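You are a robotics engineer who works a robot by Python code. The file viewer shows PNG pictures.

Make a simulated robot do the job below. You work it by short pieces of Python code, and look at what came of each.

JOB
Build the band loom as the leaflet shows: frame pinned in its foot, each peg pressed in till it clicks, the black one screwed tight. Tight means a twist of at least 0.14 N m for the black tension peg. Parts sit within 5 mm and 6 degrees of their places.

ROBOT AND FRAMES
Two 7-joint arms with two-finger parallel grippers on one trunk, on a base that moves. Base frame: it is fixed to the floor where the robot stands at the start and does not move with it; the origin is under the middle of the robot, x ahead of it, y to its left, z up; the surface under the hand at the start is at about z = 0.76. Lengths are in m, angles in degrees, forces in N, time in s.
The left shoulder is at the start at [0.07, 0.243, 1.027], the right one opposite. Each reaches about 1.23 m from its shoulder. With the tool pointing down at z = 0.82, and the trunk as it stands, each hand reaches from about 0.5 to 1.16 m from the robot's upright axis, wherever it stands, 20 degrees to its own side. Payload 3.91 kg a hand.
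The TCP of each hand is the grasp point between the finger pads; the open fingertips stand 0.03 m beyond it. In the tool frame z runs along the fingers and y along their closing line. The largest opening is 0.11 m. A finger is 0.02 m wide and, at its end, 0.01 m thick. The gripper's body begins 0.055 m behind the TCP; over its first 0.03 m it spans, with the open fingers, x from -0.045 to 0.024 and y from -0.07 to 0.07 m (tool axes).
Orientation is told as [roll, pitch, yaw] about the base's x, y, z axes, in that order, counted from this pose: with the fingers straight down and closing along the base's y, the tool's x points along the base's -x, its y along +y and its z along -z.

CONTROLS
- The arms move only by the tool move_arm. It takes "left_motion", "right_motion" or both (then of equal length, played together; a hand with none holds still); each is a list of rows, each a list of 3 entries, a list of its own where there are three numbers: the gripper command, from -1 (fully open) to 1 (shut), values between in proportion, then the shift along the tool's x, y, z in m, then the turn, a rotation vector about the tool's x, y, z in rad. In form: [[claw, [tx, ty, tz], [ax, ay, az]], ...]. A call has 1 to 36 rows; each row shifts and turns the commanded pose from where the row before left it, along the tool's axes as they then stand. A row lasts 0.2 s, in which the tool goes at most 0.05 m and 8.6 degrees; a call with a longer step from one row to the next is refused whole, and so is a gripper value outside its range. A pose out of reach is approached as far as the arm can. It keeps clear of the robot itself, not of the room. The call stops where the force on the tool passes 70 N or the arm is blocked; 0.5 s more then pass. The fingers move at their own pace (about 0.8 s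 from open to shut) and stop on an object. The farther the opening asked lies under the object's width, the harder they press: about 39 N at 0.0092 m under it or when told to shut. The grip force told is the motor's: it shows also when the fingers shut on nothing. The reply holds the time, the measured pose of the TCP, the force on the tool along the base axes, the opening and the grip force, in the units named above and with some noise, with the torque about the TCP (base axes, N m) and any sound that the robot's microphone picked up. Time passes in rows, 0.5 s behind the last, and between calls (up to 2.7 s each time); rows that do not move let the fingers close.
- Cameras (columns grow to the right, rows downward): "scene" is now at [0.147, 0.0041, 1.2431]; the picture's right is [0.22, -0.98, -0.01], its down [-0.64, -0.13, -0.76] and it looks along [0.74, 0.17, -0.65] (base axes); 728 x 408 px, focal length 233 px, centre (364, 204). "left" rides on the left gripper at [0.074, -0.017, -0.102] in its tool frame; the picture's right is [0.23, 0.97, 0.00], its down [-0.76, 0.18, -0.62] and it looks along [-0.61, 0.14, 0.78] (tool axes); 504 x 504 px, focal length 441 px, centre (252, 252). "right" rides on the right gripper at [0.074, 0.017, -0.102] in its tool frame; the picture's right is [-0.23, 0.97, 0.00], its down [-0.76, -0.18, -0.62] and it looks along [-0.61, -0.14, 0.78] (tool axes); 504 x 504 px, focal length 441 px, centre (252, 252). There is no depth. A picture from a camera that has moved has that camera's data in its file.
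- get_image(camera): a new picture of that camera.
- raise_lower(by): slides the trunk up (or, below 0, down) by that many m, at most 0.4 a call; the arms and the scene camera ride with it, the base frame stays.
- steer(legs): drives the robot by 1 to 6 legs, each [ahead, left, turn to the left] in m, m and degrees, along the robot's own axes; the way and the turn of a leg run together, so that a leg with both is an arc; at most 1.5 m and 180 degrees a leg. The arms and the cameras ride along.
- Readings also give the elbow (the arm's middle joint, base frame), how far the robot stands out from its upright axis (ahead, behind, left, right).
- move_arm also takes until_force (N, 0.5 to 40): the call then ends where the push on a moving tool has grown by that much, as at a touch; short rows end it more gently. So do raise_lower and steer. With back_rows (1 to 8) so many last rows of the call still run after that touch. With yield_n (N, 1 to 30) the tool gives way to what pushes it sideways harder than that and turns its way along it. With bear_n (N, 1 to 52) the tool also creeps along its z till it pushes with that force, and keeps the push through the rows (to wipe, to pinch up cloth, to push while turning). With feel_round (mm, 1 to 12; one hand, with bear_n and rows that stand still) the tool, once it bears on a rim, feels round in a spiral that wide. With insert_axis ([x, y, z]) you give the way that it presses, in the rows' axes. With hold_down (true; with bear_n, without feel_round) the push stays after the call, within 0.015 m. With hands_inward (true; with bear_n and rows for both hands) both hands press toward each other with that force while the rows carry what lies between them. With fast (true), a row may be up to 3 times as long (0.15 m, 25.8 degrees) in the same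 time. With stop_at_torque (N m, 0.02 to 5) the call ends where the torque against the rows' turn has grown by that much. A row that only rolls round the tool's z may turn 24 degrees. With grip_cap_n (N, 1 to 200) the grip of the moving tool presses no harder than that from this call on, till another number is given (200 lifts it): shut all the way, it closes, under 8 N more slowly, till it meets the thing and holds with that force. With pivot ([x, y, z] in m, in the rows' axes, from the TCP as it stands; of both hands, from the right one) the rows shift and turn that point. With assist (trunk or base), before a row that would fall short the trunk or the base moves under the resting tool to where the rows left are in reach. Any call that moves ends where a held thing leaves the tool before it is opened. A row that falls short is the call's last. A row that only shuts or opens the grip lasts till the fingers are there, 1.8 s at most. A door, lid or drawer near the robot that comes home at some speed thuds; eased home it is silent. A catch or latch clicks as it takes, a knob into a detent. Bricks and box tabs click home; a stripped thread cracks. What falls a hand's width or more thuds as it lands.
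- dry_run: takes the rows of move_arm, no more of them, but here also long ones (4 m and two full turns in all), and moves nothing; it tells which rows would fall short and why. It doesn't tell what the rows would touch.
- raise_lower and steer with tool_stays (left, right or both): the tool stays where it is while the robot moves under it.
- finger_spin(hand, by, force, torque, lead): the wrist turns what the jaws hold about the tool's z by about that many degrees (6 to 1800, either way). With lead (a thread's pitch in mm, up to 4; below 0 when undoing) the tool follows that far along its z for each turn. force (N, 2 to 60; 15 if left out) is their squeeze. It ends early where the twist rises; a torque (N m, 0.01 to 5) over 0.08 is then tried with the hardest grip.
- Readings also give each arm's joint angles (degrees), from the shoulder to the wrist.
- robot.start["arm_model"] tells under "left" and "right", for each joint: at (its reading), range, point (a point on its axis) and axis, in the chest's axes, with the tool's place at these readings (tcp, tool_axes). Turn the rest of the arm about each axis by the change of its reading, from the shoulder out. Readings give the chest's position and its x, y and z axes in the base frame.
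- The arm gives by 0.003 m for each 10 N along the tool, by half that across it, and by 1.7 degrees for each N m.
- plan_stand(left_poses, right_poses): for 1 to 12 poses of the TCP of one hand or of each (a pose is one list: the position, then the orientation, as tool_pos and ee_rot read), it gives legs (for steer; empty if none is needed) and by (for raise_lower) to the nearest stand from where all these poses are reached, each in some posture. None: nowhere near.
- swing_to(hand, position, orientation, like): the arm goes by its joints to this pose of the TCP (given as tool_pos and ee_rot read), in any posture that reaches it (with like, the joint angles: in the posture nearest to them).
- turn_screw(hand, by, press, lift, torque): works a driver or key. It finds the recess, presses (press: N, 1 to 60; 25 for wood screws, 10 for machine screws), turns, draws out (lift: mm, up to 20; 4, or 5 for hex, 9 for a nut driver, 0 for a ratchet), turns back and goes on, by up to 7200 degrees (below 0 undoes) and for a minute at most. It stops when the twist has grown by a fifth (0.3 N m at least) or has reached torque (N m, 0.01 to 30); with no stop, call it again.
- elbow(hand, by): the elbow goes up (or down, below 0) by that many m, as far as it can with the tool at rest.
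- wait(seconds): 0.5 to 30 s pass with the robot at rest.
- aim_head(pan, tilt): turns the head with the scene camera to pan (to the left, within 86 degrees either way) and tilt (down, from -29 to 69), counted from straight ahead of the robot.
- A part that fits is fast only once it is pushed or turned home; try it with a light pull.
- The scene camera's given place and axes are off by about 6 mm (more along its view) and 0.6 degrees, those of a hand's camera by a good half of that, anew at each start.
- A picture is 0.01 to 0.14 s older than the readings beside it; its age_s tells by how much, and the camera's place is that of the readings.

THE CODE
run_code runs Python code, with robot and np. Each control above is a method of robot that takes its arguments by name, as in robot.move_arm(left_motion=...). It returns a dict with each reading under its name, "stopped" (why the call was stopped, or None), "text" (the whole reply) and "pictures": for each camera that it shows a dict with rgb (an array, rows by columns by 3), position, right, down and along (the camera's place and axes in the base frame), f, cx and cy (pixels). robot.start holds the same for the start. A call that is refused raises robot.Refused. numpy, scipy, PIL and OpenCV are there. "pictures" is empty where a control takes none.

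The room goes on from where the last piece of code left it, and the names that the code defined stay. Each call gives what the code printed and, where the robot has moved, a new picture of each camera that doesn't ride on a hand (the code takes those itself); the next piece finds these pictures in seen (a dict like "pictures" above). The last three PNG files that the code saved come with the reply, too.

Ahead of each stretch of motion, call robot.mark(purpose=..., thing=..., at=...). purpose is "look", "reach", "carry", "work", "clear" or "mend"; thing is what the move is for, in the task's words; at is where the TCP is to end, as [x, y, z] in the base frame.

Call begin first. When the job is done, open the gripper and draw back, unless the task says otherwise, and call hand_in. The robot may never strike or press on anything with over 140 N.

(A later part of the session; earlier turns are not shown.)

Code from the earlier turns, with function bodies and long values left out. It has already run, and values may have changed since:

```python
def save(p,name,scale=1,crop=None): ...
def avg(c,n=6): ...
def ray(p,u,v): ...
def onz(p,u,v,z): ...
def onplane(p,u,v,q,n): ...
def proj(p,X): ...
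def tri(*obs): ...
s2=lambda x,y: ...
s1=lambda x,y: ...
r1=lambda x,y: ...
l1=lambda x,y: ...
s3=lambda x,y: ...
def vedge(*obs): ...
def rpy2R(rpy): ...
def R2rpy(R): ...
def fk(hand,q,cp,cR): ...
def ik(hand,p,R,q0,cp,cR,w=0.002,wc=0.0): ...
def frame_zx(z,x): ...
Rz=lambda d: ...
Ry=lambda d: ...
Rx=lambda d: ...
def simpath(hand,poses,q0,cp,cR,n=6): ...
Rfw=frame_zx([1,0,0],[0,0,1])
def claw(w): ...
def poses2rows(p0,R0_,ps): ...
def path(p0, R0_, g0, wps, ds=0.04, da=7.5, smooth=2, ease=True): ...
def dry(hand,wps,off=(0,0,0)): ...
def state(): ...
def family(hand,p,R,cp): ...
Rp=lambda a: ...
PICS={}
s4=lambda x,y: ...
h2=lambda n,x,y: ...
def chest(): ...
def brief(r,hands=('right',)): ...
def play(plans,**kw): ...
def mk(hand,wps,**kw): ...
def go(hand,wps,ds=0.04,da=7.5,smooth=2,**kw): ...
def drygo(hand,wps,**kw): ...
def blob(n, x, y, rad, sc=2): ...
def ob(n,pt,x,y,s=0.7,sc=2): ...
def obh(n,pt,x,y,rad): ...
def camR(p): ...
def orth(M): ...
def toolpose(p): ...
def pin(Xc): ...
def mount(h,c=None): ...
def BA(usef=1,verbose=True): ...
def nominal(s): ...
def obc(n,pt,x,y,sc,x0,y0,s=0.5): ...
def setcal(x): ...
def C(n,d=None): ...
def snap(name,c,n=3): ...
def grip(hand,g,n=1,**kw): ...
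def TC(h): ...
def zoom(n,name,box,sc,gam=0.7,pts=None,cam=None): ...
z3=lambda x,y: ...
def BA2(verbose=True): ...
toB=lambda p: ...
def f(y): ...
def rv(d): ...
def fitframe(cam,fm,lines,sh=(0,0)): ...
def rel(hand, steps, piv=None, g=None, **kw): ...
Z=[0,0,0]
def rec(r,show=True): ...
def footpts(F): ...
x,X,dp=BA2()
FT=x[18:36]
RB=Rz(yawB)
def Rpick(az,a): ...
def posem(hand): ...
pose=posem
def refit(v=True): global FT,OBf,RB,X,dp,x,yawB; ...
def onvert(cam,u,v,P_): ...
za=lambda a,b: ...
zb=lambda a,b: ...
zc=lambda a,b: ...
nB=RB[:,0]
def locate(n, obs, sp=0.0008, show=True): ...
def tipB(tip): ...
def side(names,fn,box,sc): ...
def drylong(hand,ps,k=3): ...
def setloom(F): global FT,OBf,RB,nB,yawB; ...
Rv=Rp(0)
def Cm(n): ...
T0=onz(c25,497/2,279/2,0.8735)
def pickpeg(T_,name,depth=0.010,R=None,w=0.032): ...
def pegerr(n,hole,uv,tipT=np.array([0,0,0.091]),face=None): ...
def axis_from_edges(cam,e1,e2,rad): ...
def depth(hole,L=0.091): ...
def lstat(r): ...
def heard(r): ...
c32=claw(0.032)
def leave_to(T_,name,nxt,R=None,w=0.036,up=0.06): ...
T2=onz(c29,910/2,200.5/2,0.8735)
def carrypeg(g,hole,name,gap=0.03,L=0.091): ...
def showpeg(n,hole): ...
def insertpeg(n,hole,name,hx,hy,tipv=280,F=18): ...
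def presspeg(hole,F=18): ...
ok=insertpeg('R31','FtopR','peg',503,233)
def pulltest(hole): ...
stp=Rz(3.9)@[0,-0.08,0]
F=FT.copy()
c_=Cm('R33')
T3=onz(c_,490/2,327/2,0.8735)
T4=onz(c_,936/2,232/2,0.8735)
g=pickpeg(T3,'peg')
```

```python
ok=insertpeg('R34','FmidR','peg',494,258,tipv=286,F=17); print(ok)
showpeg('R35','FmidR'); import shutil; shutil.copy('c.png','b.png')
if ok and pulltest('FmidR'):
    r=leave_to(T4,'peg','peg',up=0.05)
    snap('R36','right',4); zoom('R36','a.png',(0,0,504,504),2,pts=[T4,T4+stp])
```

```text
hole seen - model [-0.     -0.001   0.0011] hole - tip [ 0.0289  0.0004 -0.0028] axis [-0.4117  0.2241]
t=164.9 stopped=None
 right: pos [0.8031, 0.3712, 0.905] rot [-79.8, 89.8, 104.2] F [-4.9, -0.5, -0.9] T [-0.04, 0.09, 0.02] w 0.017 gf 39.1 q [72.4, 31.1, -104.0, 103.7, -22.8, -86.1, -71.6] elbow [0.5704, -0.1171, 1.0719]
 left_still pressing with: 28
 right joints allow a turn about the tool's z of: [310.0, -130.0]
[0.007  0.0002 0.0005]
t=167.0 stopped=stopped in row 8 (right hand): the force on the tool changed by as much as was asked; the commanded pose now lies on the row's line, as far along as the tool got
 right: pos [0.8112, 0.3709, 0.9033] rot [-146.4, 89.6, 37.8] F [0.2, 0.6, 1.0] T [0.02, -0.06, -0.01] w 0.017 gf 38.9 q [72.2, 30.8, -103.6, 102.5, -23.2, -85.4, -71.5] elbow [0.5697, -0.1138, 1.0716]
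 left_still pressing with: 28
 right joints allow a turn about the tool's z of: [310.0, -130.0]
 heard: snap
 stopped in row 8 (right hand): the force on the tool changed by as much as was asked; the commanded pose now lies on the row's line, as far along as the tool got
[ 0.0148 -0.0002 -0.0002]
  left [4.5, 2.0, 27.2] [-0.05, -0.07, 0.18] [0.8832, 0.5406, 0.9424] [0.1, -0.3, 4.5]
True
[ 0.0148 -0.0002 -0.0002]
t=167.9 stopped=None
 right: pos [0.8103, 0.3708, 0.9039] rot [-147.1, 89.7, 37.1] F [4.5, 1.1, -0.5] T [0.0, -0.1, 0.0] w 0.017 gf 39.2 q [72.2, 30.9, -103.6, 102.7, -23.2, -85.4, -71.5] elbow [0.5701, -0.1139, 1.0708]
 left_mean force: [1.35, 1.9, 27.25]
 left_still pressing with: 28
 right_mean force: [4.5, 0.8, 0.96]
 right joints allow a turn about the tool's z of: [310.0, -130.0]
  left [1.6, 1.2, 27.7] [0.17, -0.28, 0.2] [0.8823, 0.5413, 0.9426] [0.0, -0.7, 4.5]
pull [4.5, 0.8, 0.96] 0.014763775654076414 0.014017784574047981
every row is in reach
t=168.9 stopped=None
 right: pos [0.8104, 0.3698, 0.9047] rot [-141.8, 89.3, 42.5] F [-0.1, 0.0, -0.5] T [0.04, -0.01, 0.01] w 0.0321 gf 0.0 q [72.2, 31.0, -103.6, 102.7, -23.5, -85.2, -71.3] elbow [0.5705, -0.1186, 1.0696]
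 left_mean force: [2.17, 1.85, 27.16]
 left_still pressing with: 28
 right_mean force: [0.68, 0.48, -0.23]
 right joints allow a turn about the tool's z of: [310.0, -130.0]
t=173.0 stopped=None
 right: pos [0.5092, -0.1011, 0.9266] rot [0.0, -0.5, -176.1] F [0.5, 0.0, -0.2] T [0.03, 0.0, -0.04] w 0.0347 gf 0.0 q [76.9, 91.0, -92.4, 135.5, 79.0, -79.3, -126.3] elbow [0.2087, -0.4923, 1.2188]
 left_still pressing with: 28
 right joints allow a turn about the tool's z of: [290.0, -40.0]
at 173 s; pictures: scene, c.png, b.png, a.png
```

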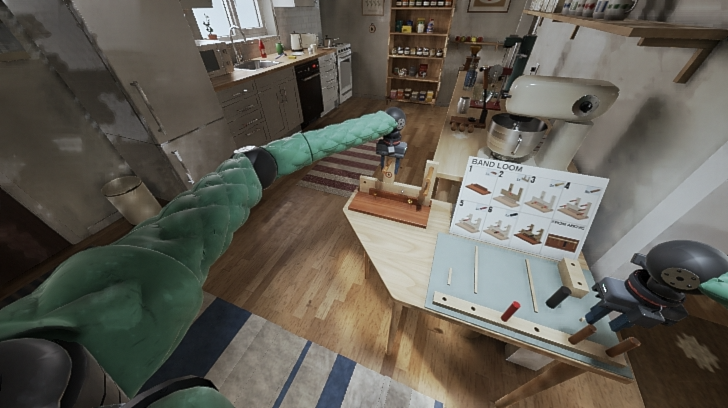

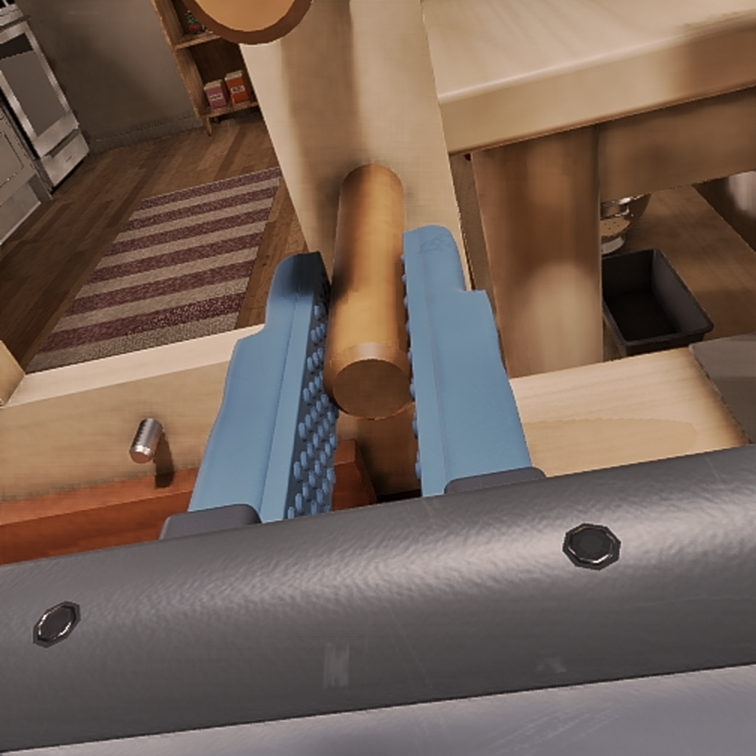

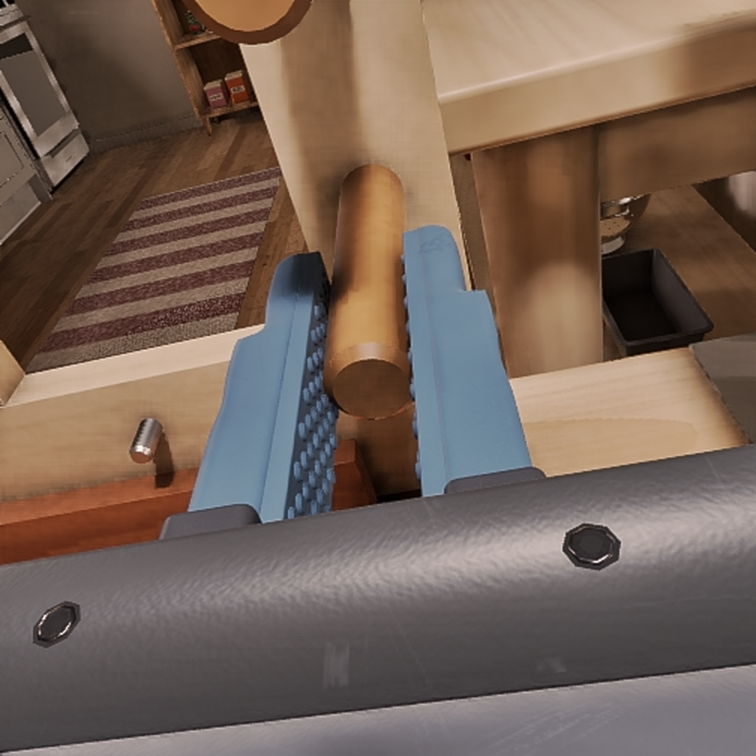

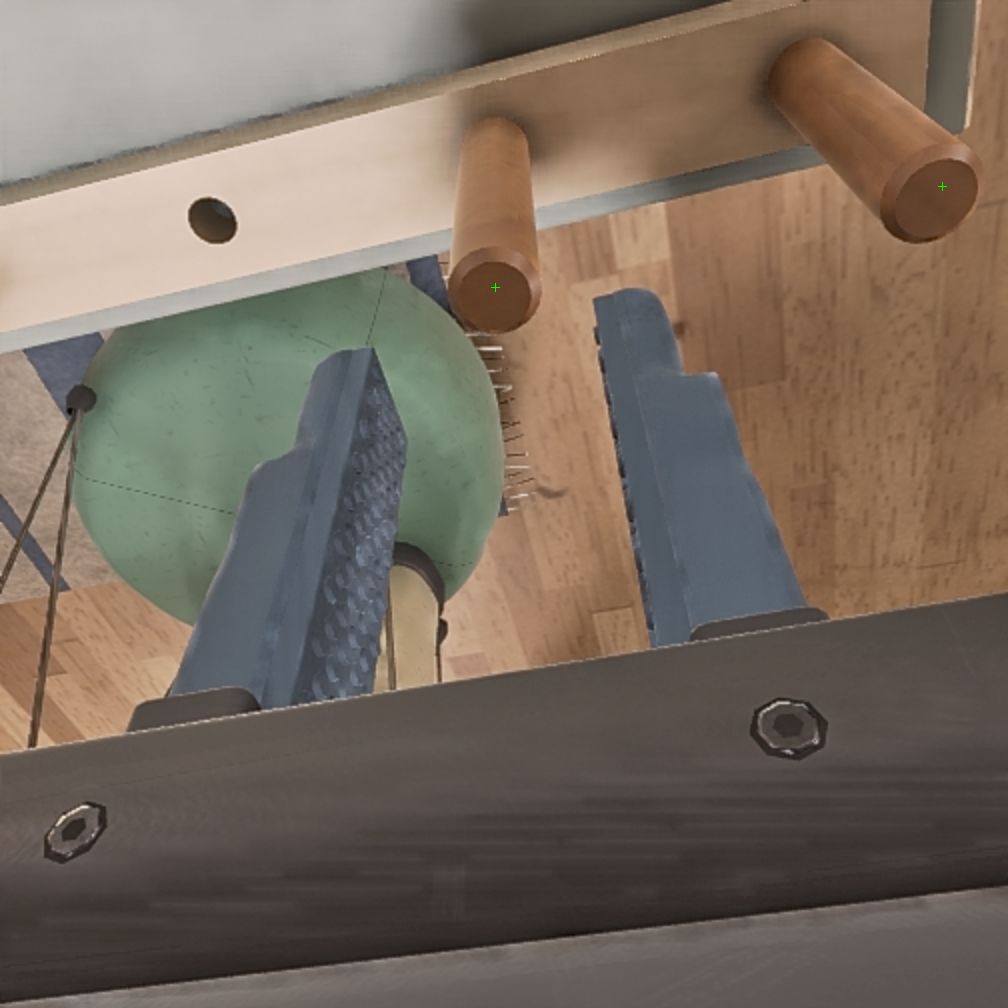

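```python
F=FT.copy(); F[2]+=np.radians(0.35); F[0]+=0.0001; setloom(F); Rins=RB@Rfw
c_=Cm('R36'); T4=onz(c_,496/2,297/2,0.8735); T5=onz(c_,936/2,198/2,0.8735); print(T4,T5)
g=pickpeg(T4,'peg'); grip('right',1.0)
r=carrypeg(g,'FlowR','peg'); showpeg('R37','FlowR')
```

```text
[ 0.511  -0.1013  0.8735] [ 0.5165 -0.1802  0.8735]
t=174.5 stopped=None
 right: pos [0.5107, -0.1018, 0.8651] rot [-0.2, -0.1, -176.1] F [0.9, -0.4, 0.1] T [-0.03, -0.01, 0.02] w 0.0295 gf 0.0 q [71.6, 89.0, -95.2, 133.0, 72.9, -73.0, -125.3] elbow [0.2235, -0.4878, 1.211]
 left_still pressing with: 28
 right joints allow a turn about the tool's z of: [290.0, -40.0]
[ 0.511  -0.1013  0.8635] [ 0.5112 -0.1021  0.8646]
t=175.0 stopped=None
 right: pos [0.511, -0.1014, 0.8654] rot [0.2, 0.1, -176.1] F [0.0, -0.8, 0.8] T [-0.01, 0.0, 0.0] w 0.0168 gf 39.0 q [71.6, 88.8, -95.2, 133.1, 72.5, -73.3, -124.9] elbow [0.2284, -0.4853, 1.2116]
 left_mean force: [2.2, 2.67, 27.42]
 left_still pressing with: 28
 right_mean force: [0.01, -0.25, 0.04]
 right joints allow a turn about the tool's z of: [290.0, -40.0]
every row is in reach
t=179.9 stopped=None
 right: pos [0.7676, 0.3684, 0.8415] rot [-66.0, 89.6, 118.6] F [0.4, 0.0, -0.1] T [-0.03, 0.01, -0.01] w 0.0165 gf 38.9 q [66.7, 30.4, -104.5, 103.0, -28.2, -87.6, -69.9] elbow [0.5557, -0.1179, 1.0243]
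 left_still pressing with: 28
 right joints allow a turn about the tool's z of: [300.0, -130.0]
[-0.0295  0.0022  0.0018]
at 180 s; pictures: scene, a.png, c.png
```

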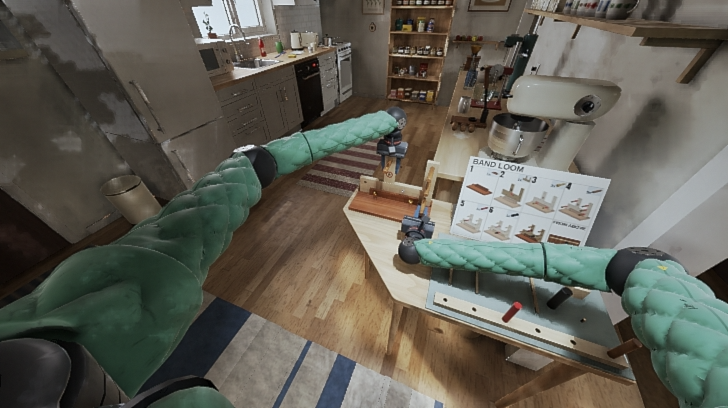

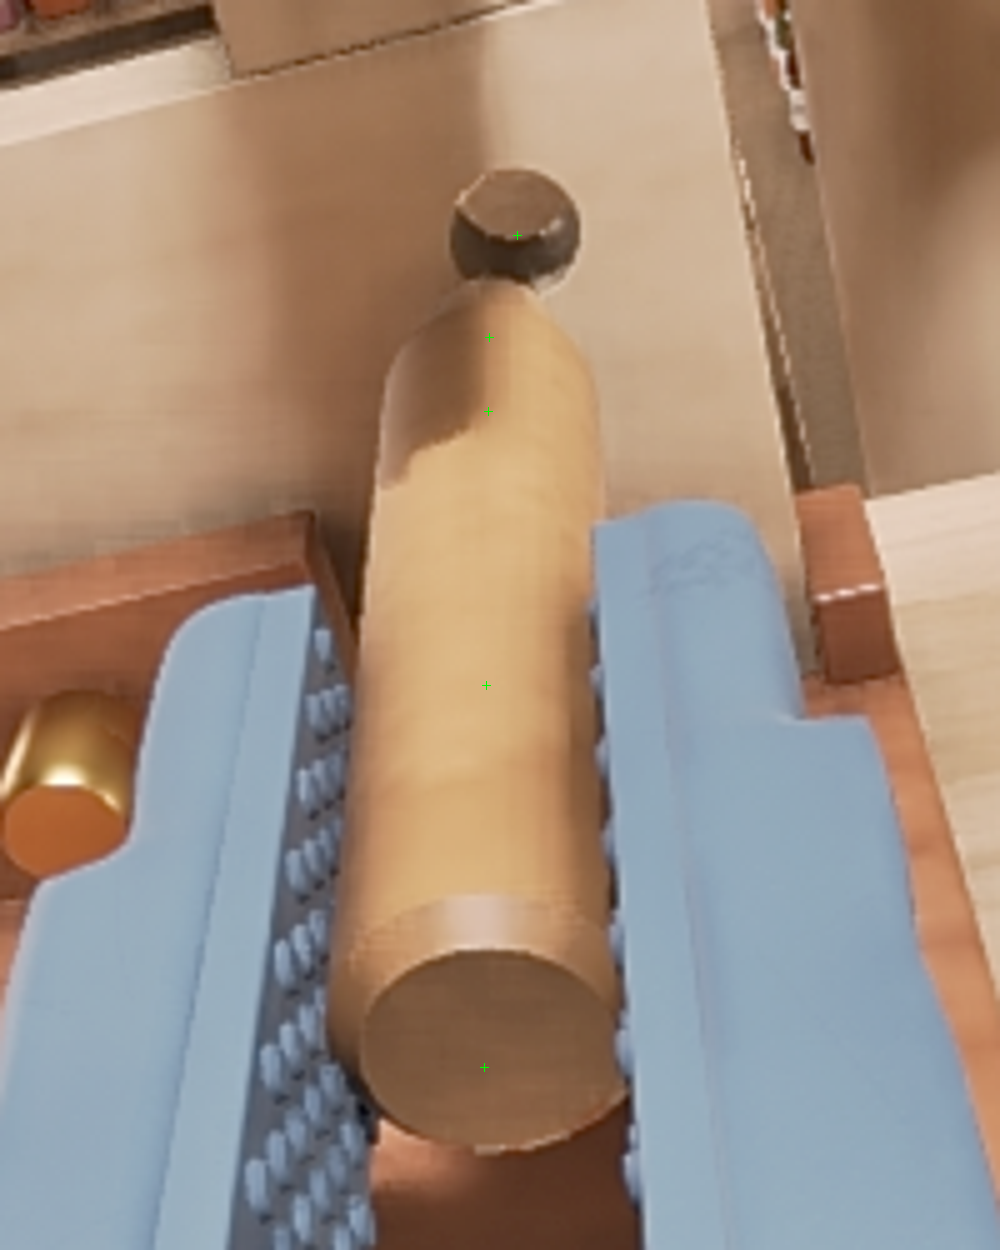

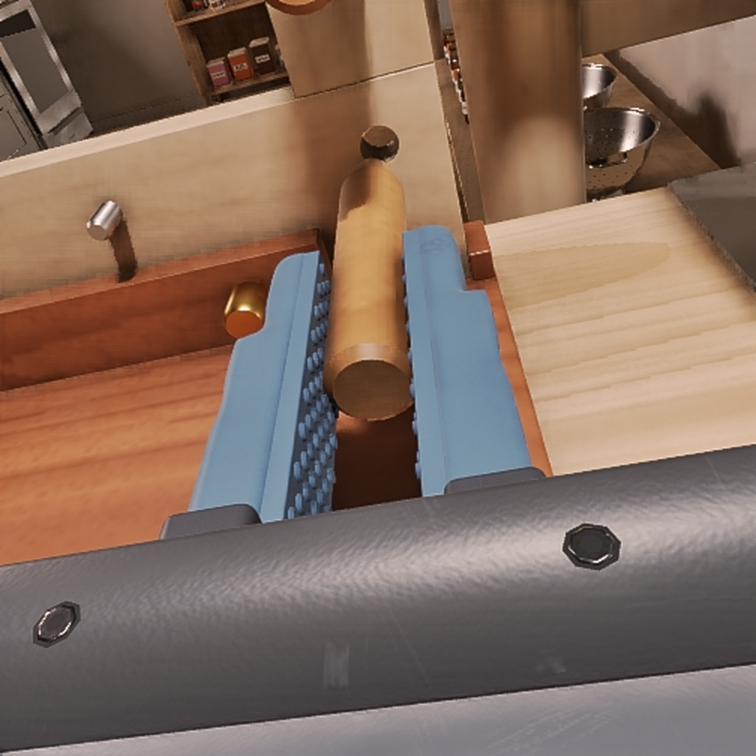

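```python
ok=insertpeg('R37','FlowR','peg',515,231,tipv=286,F=16); print(ok)
snap('R38','right',2); save(PICS['R38'],'b.png',1.5)
if ok and pulltest('FlowR'):
    r=leave_to(T5,'peg','peg',up=0.05)
    snap('R39','right',4); zoom('R39','a.png',(0,0,504,504),2,pts=[T5])
```

```text
hole seen - model [0.     0.0001 0.0005] hole - tip [ 0.0295 -0.0019 -0.0011] axis [ 0.306  -0.1322]
t=182.1 stopped=None
 right: pos [0.8027, 0.3697, 0.8393] rot [-158.5, 89.8, 25.7] F [-2.8, 0.4, -0.8] T [0.0, 0.05, 0.05] w 0.0165 gf 39.2 q [67.5, 29.6, -104.3, 98.7, -27.5, -84.7, -68.9] elbow [0.5602, -0.1051, 1.0348]
 left_still pressing with: 28
 right joints allow a turn about the tool's z of: [300.0, -130.0]
[0.0057 0.0004 0.0001]
t=184.4 stopped=stopped in row 9 (right hand): the force on the tool changed by as much as was asked; the commanded pose now lies on the row's line, as far along as the tool got
 right: pos [0.813, 0.37, 0.8395] rot [-171.0, 89.7, 13.1] F [-2.4, -0.6, -0.8] T [0.01, -0.05, 0.0] w 0.0165 gf 38.7 q [67.4, 29.4, -103.9, 97.5, -27.7, -83.7, -68.7] elbow [0.5599, -0.1043, 1.0336]
 left_still pressing with: 28
 right joints allow a turn about the tool's z of: [300.0, -130.0]
 heard: snap
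 stopped in row 9 (right hand): the force on the tool changed by as much as was asked; the commanded pose now lies on the row's line, as far along as the tool got
[ 0.0154 -0.0008  0.0004]
  left [3.2, 1.4, 27.3] [0.06, -0.14, 0.27] [0.8829, 0.5395, 0.942] [0.0, -0.6, 4.4]
True
t=185.3 stopped=None
 right: pos [0.8118, 0.3694, 0.8394] rot [-166.4, 89.6, 18.0] F [6.5, 2.0, 0.1] T [-0.03, 0.01, 0.17] w 0.0165 gf 39.0 q [67.4, 29.5, -103.8, 97.8, -27.8, -83.6, -68.8] elbow [0.5589, -0.1036, 1.029]
 left_mean force: [1.65, 1.24, 28.47]
 left_still pressing with: 28
 right_mean force: [5.52, 1.84, -0.17]
 right joints allow a turn about the tool's z of: [300.0, -130.0]
  left [2.1, 1.6, 28.2] [0.12, -0.2, 0.24] [0.8826, 0.5395, 0.942] [0.0, -0.5, 4.3]
pull [5.52, 1.84, -0.17] 0.015363066384811311 0.014799916104510442
every row is in reach
t=186.9 stopped=None
 right: pos [0.8116, 0.3698, 0.8388] rot [-72.9, 89.9, 111.5] F [0.0, -1.0, 0.5] T [0.01, 0.0, 0.02] w 0.0319 gf 0.1 q [67.5, 29.6, -103.7, 97.9, -27.4, -83.2, -69.0] elbow [0.5583, -0.1078, 1.0353]
 left_mean force: [2.76, 1.73, 27.32]
 left_still pressing with: 28
 right_mean force: [0.37, 0.52, -0.19]
 right joints allow a turn about the tool's z of: [300.0, -130.0]
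t=191.5 stopped=None
 right: pos [0.5098, -0.1789, 0.922] rot [0.2, 0.3, -176.3] F [0.6, -0.3, 0.3] T [0.03, 0.02, -0.03] w 0.0347 gf 0.1 q [79.5, 98.3, -96.0, 132.2, 79.4, -76.6, -136.7] elbow [0.1433, -0.5067, 1.2326]
 left_still pressing with: 28
 right joints allow a turn about the tool's z of: [310.0, -30.0]
at 192 s; pictures: scene, b.png, a.png
```

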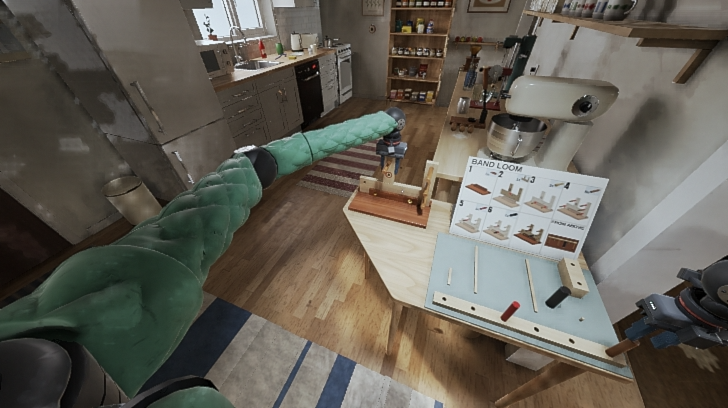

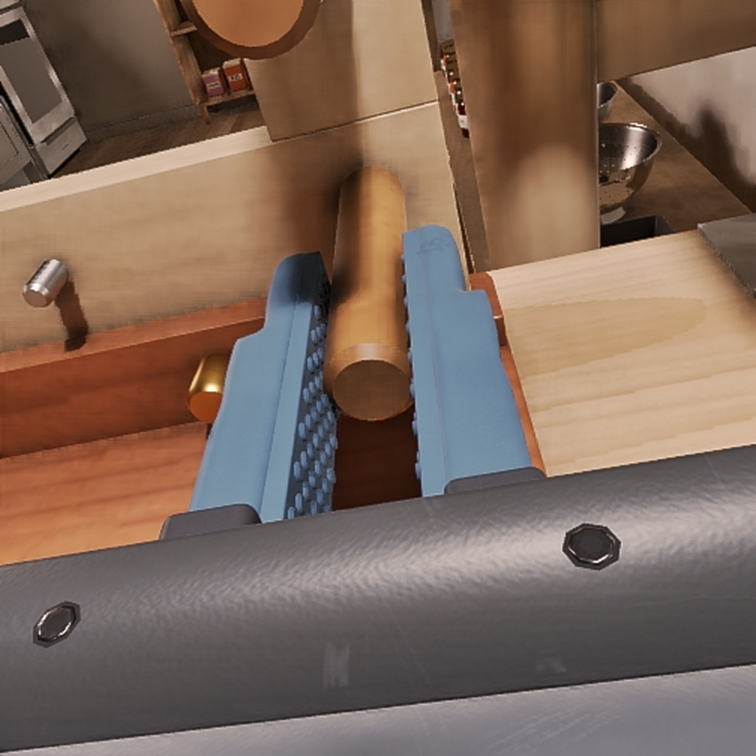

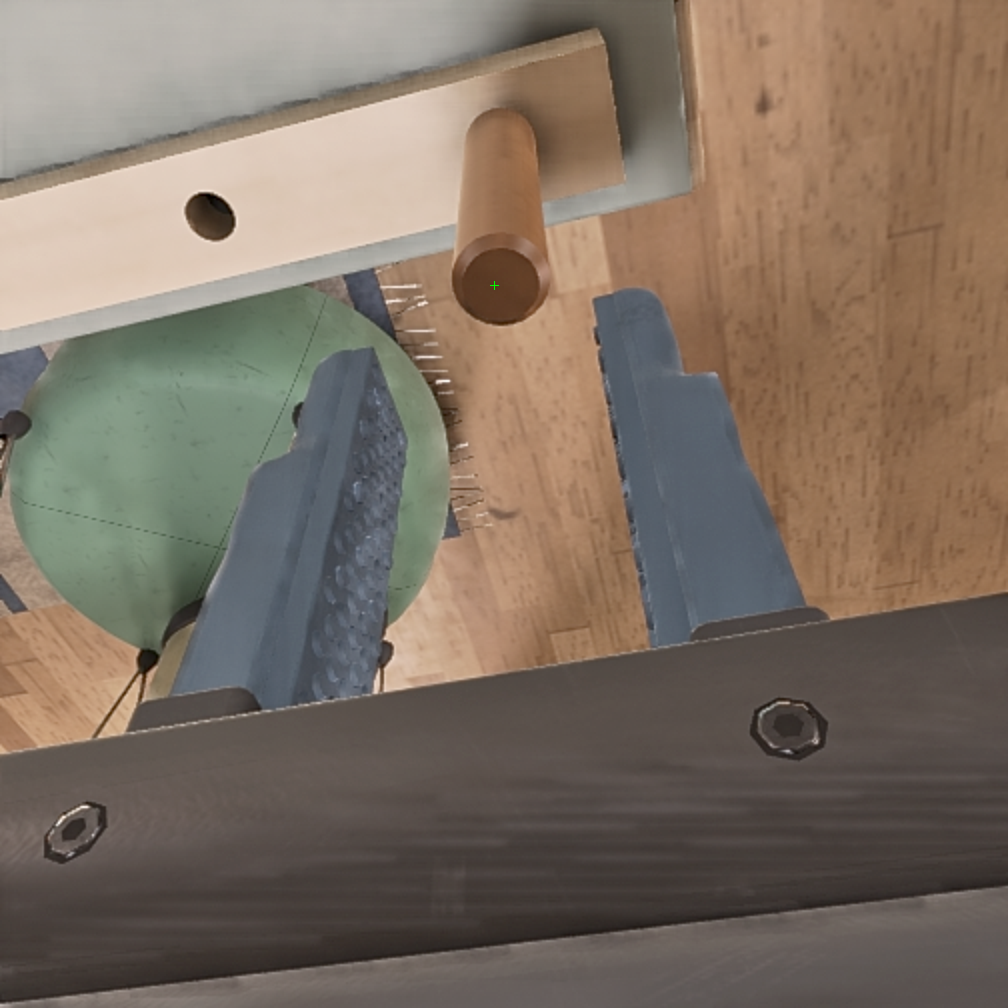

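```python
c_=Cm('R39'); T5=onz(c_,501/2,285/2,0.8735); print(T5)
g=pickpeg(T5,'peg',depth=0.011); grip('right',1.0)
def carry2(g,t,via,name,at):
    wr=[(g+[0,0,0.035],Rv,1,2.5),(g+[0.03,0.015,0.125],Rp(5),1)]+[(p,Rp(a),1) for p,a in via]+[(t,Rins,1,2.5)]
    ps=mk('right',wr)
    if drylong('right',ps,2):
        robot.mark(purpose='carry',thing=name,at=at.tolist())
        return play({'right':ps})
t=X['FlowL']-nB*0.121
r=carry2(g,t,[([0.62,0.2,0.99],40),([0.665,0.48,0.915],74),(t+[-0.02,-0.02,0.025],86)],'peg',X['FlowL']-nB*0.075)
showpeg('R40','FlowL'); save(snap('L30','left'),'b.png',1.5)
```

```text
[ 0.5168 -0.1813  0.8735]
t=193.0 stopped=None
 right: pos [0.5153, -0.1806, 0.863] rot [0.0, 0.0, -176.3] F [-0.3, 0.0, 0.7] T [-0.01, -0.03, 0.01] w 0.0297 gf 0.1 q [74.9, 95.6, -98.8, 129.1, 75.3, -70.6, -135.8] elbow [0.1675, -0.5031, 1.2242]
 left_still pressing with: 28
 right joints allow a turn about the tool's z of: [300.0, -30.0]
[ 0.5168 -0.1813  0.8625] [ 0.5149 -0.1807  0.8631]
t=193.5 stopped=None
 right: pos [0.5155, -0.1806, 0.8633] rot [0.0, -0.1, -176.3] F [0.1, -0.4, -0.5] T [-0.06, 0.04, -0.01] w 0.0167 gf 39.1 q [74.9, 95.6, -98.8, 129.1, 75.4, -70.6, -135.8] elbow [0.1688, -0.504, 1.2267]
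 left_mean force: [1.89, 2.97, 27.72]
 left_still pressing with: 28
 right_mean force: [-0.08, -0.3, -0.18]
 right joints allow a turn about the tool's z of: [300.0, -30.0]
every row is in reach
t=200.7 stopped=None
 right: pos [0.7506, 0.637, 0.84] rot [-19.2, 89.6, 165.0] F [0.0, -0.4, 0.3] T [-0.04, 0.03, 0.0] w 0.0167 gf 38.9 q [71.0, 1.1, -109.1, 78.5, -15.5, -91.5, -67.8] elbow [0.561, 0.1611, 1.0394]
 left_still pressing with: 28
 right joints allow a turn about the tool's z of: [270.0, -130.0]
[-0.0264 -0.003  -0.0006]
at 201 s; pictures: scene, a.png, c.png, b.png
```

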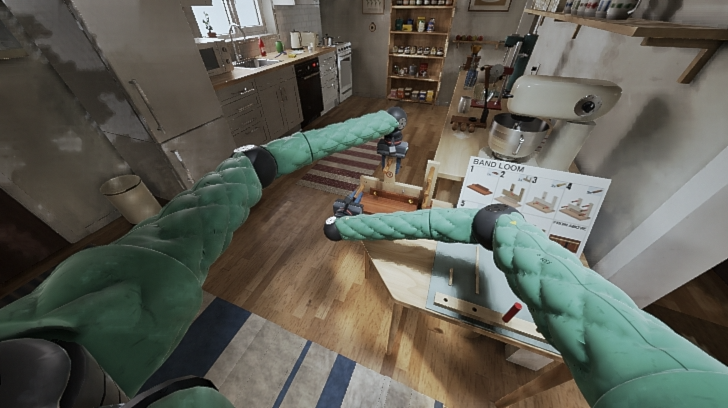

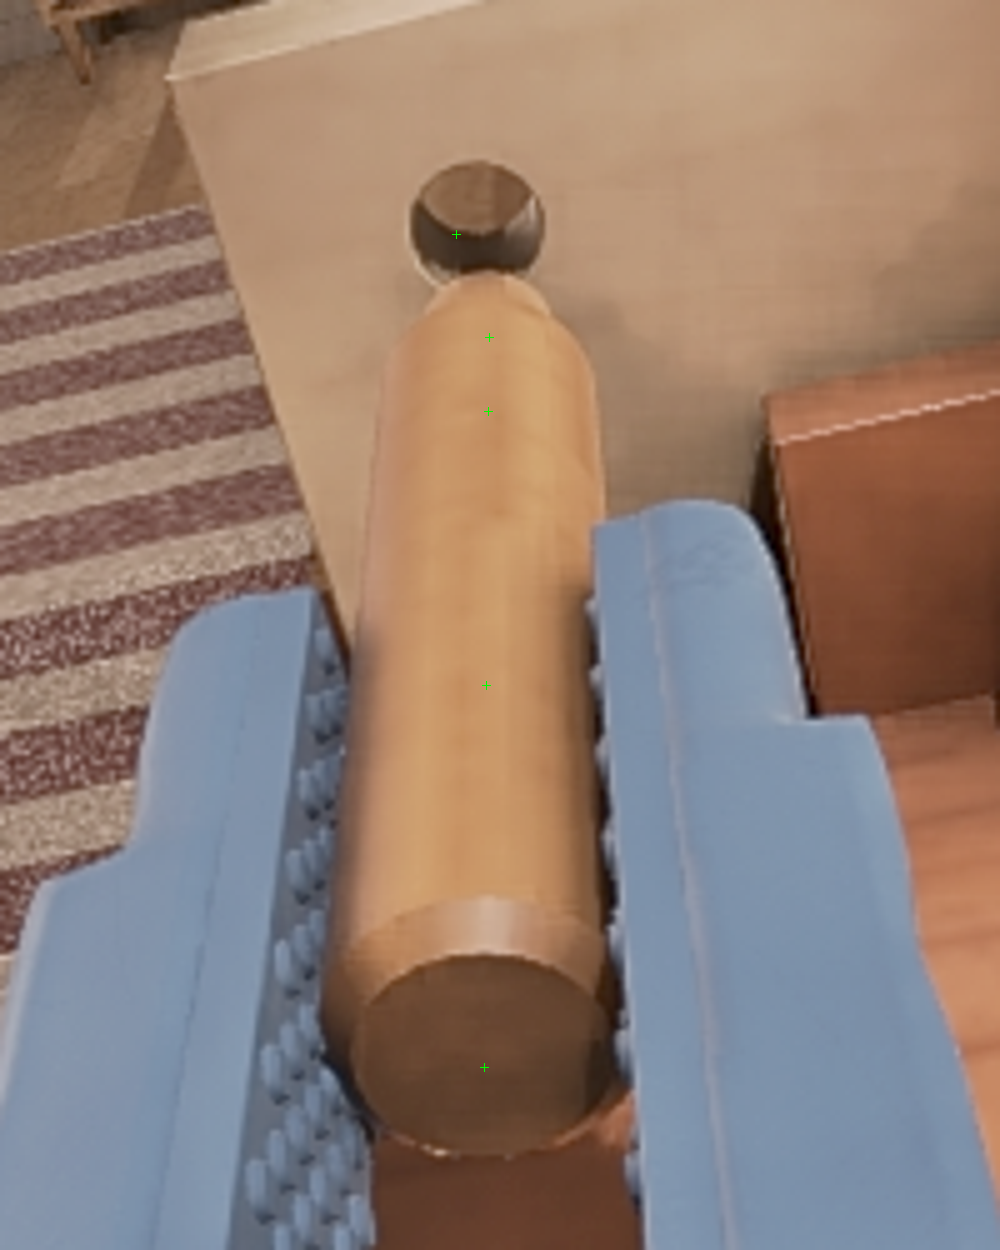

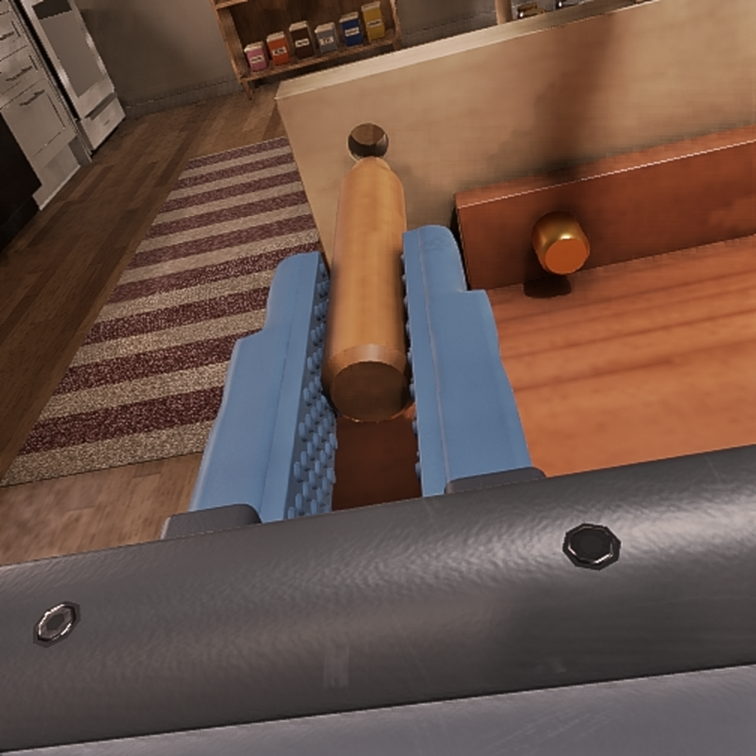

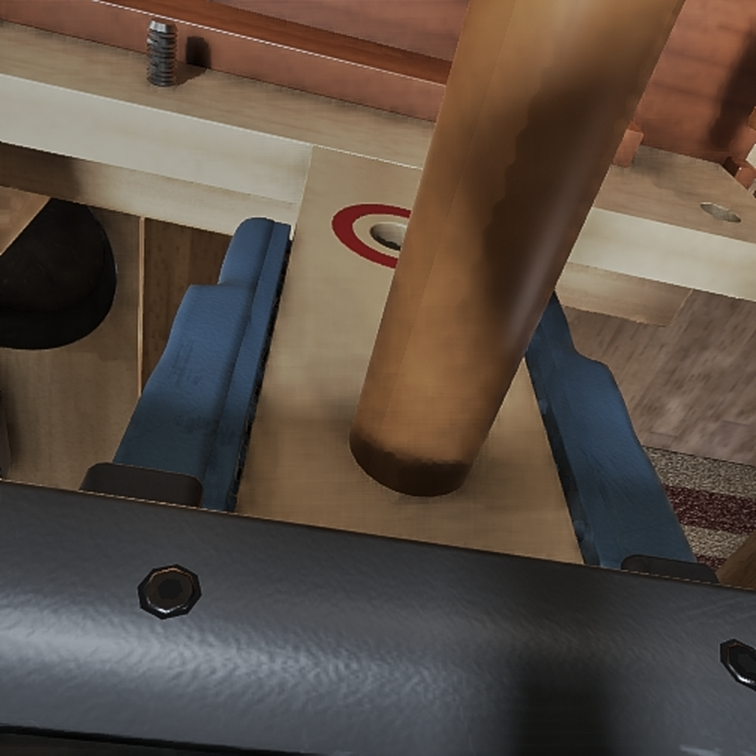

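```python
ok=insertpeg('R40','FlowL','peg',477,226,tipv=272,F=16); print(ok)
snap('R41','right',2); save(PICS['R41'],'b.png',1.5)
def leave2(T_,name,nxt,via,w=0.036,up=0.05,R=None):
    R=Rv if R is None else R
    pr,Rr=pose('right'); back=pr-nB*0.065
    robot.mark(purpose='clear',thing=name,at=back.tolist())
    grip('right',c32); pr,Rr=pose('right'); back=pr-nB*0.065
    pre=T_+[0,0,up]; cw=claw(w)
    wr=[(back,Rins,c32,1.3)]+[(p,Rp(a),cw) for p,a in via]+[(pre+[0.01,0.01,0.02],R,cw),(pre,R,cw,2)]
    ps=path(pr,Rr,c32,wr)
    if drylong('right',ps,2):
        robot.mark(purpose='reach',thing=nxt,at=(T_-[0,0,0.01]).tolist())
        return play({'right':ps})
if ok and pulltest('FlowL'):
    r=leave2(T2,'peg','red peg',[([0.68,0.54,0.89],78),([0.60,0.28,0.97],35)])
    snap('R42','right',4); zoom('R42','a.png',(0,0,504,504),2,pts=[T2])
```

```text
hole seen - model [ 0.     -0.0022  0.0003] hole - tip [ 0.0264  0.0011 -0.0001] axis [-0.3495 -0.4139]
t=202.8 stopped=None
 right: pos [0.7813, 0.6407, 0.8387] rot [-110.1, 89.8, 74.3] F [-2.9, -1.4, 1.0] T [-0.04, -0.08, -0.11] w 0.0167 gf 39.0 q [71.5, 0.5, -109.4, 74.3, -15.4, -87.8, -66.6] elbow [0.5652, 0.1678, 1.044]
 left_still pressing with: 28
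 right joints allow a turn about the tool's z of: [270.0, -130.0]
[ 0.0048 -0.0011 -0.0006]
t=205.2 stopped=stopped in row 10 (right hand): the force on the tool changed by as much as was asked; the commanded pose now lies on the row's line, as far along as the tool got
 right: pos [0.7939, 0.6414, 0.8383] rot [-138.7, 89.7, 45.7] F [-1.9, 0.4, -0.8] T [0.03, -0.04, 0.01] w 0.0168 gf 38.6 q [71.4, 0.3, -109.0, 72.8, -15.6, -86.7, -66.5] elbow [0.5651, 0.1709, 1.0423]
 left_still pressing with: 28
 right joints allow a turn about the tool's z of: [270.0, -130.0]
 heard: snap
 stopped in row 10 (right hand): the force on the tool changed by as much as was asked; the commanded pose now lies on the row's line, as far along as the tool got
[ 0.0165 -0.0011 -0.0003]
  left [4.6, -1.1, 27.4] [0.15, -0.14, 0.15] [0.8829, 0.5395, 0.9419] [0.0, -0.5, 4.2]
True
t=206.2 stopped=None
 right: pos [0.7935, 0.6421, 0.8394] rot [-45.3, 89.8, 139.2] F [4.0, 2.1, -3.1] T [-0.04, 0.16, 0.13] w 0.0168 gf 39.3 q [71.4, 0.5, -108.9, 73.2, -15.4, -86.5, -66.8] elbow [0.563, 0.1678, 1.0439]
 left_mean force: [2.5, -1.34, 27.97]
 left_still pressing with: 28
 right_mean force: [4.85, 1.08, -2.34]
 right joints allow a turn about the tool's z of: [270.0, -130.0]
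  left [3.0, -1.0, 26.3] [0.14, -0.21, 0.07] [0.8824, 0.5395, 0.9419] [0.0, -0.8, 4.3]
pull [4.85, 1.08, -2.34] 0.016455086262003354 0.016471509665721286
t=207.2 stopped=None
 right: pos [0.7933, 0.6399, 0.8397] rot [-8.0, 89.7, 176.5] F [0.1, 0.4, 0.0] T [-0.01, 0.01, 0.01] w 0.0316 gf 0.0 q [71.5, 0.6, -108.8, 73.3, -15.2, -86.3, -67.0] elbow [0.5684, 0.1663, 1.049]
 left_mean force: [3.83, -0.98, 27.39]
 left_still pressing with: 28
 right_mean force: [0.47, 0.63, -0.16]
 right joints allow a turn about the tool's z of: [270.0, -130.0]
every row is in reach
t=212.7 stopped=None
 right: pos [0.4981, 0.0599, 0.9177] rot [-0.6, 0.9, -175.9] F [-0.1, 0.0, 0.1] T [0.0, -0.01, 0.01] w 0.0357 gf 0.1 q [70.3, 72.3, -86.5, 139.3, 73.3, -83.9, -104.5] elbow [0.3605, -0.4214, 1.1625]
 left_still pressing with: 28
 right joints allow a turn about the tool's z of: [280.0, -60.0]
at 213 s; pictures: scene, b.png, a.png
```

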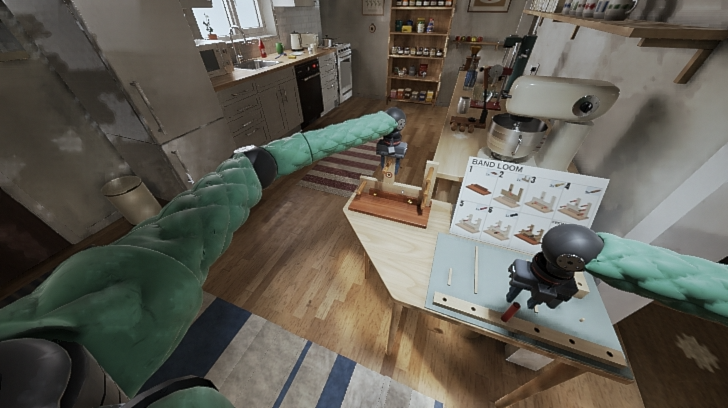

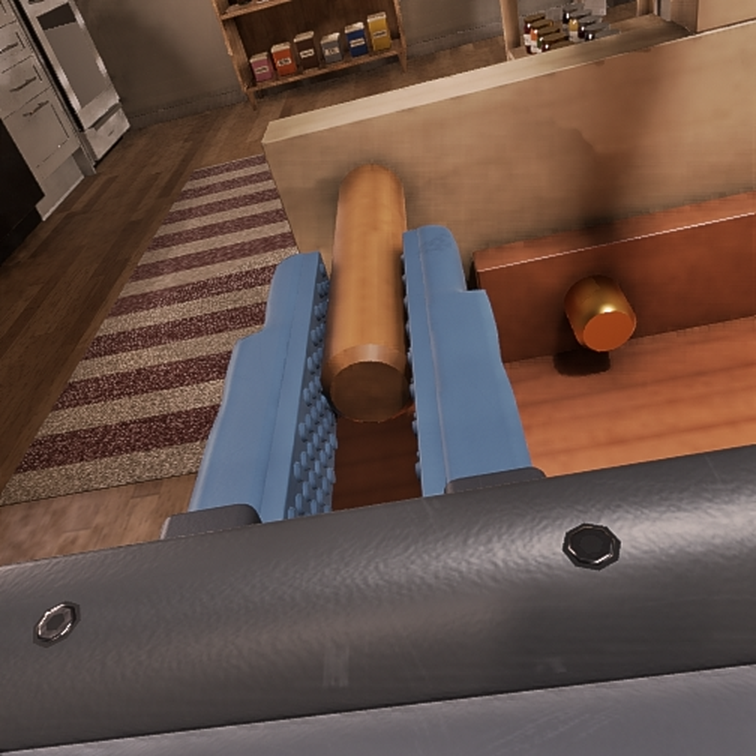

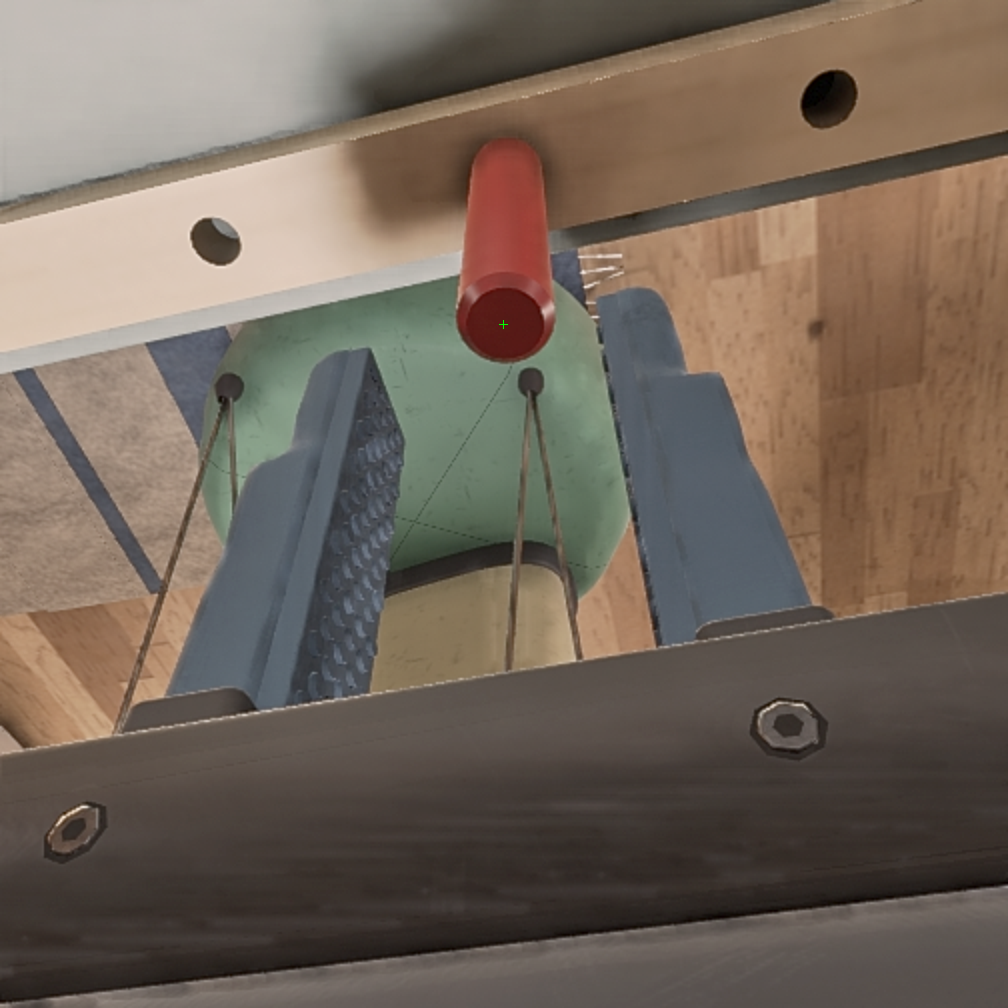

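```python
F=FT.copy(); F[2]-=np.radians(0.15); F[0]+=0.0007; F[1]-=0.0008; setloom(F); Rins=RB@Rfw
c_=Cm('R42'); T2=onz(c_,506/2,323/2,0.8735); print(T2)
g=pickpeg(T2,'red peg',depth=0.0105); grip('right',1.0)
t=X['Fred']-nB*0.121
r=carry2(g,t,[([0.60,0.28,0.99],40),([0.68,0.45,0.94],75),(t+[-0.02,-0.015,0.012],87)],'red peg',X['Fred']-nB*0.075)
showpeg('R43','Fred')
```

```text
[0.5009 0.0582 0.8735]
t=213.9 stopped=None
 right: pos [0.4998, 0.0574, 0.8626] rot [0.3, -0.3, -176.2] F [-0.2, -0.5, -0.7] T [0.06, 0.03, -0.01] w 0.0299 gf 0.0 q [67.7, 70.9, -90.5, 136.4, 68.9, -81.0, -104.6] elbow [0.3719, -0.4143, 1.1471]
 left_still pressing with: 28
 right joints allow a turn about the tool's z of: [280.0, -70.0]
[0.5009 0.0582 0.863 ] [0.5001 0.0572 0.8628]
t=214.7 stopped=None
 right: pos [0.5002, 0.0576, 0.8622] rot [0.2, -0.3, -176.2] F [0.7, 0.6, 0.0] T [0.01, 0.01, 0.02] w 0.0165 gf 38.5 q [67.6, 70.9, -90.4, 136.3, 68.9, -80.8, -104.6] elbow [0.3719, -0.4143, 1.1471]
 left_mean force: [2.33, 3.16, 27.7]
 left_still pressing with: 28
 right_mean force: [-0.12, 0.06, 0.12]
 right joints allow a turn about the tool's z of: [280.0, -70.0]
every row is in reach
t=219.8 stopped=None
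 right: pos [0.7584, 0.5302, 0.9038] rot [42.2, 89.6, -134.1] F [0.3, -0.1, 0.0] T [-0.01, 0.03, 0.01] w 0.0169 gf 39.3 q [74.4, 13.8, -106.7, 94.9, -16.6, -94.1, -71.8] elbow [0.5925, 0.0469, 1.0726]
 left_still pressing with: 28
 right joints allow a turn about the tool's z of: [290.0, -140.0]
[-0.0279 -0.0014 -0.0012]
at 220 s; pictures: scene, a.png, c.png
```

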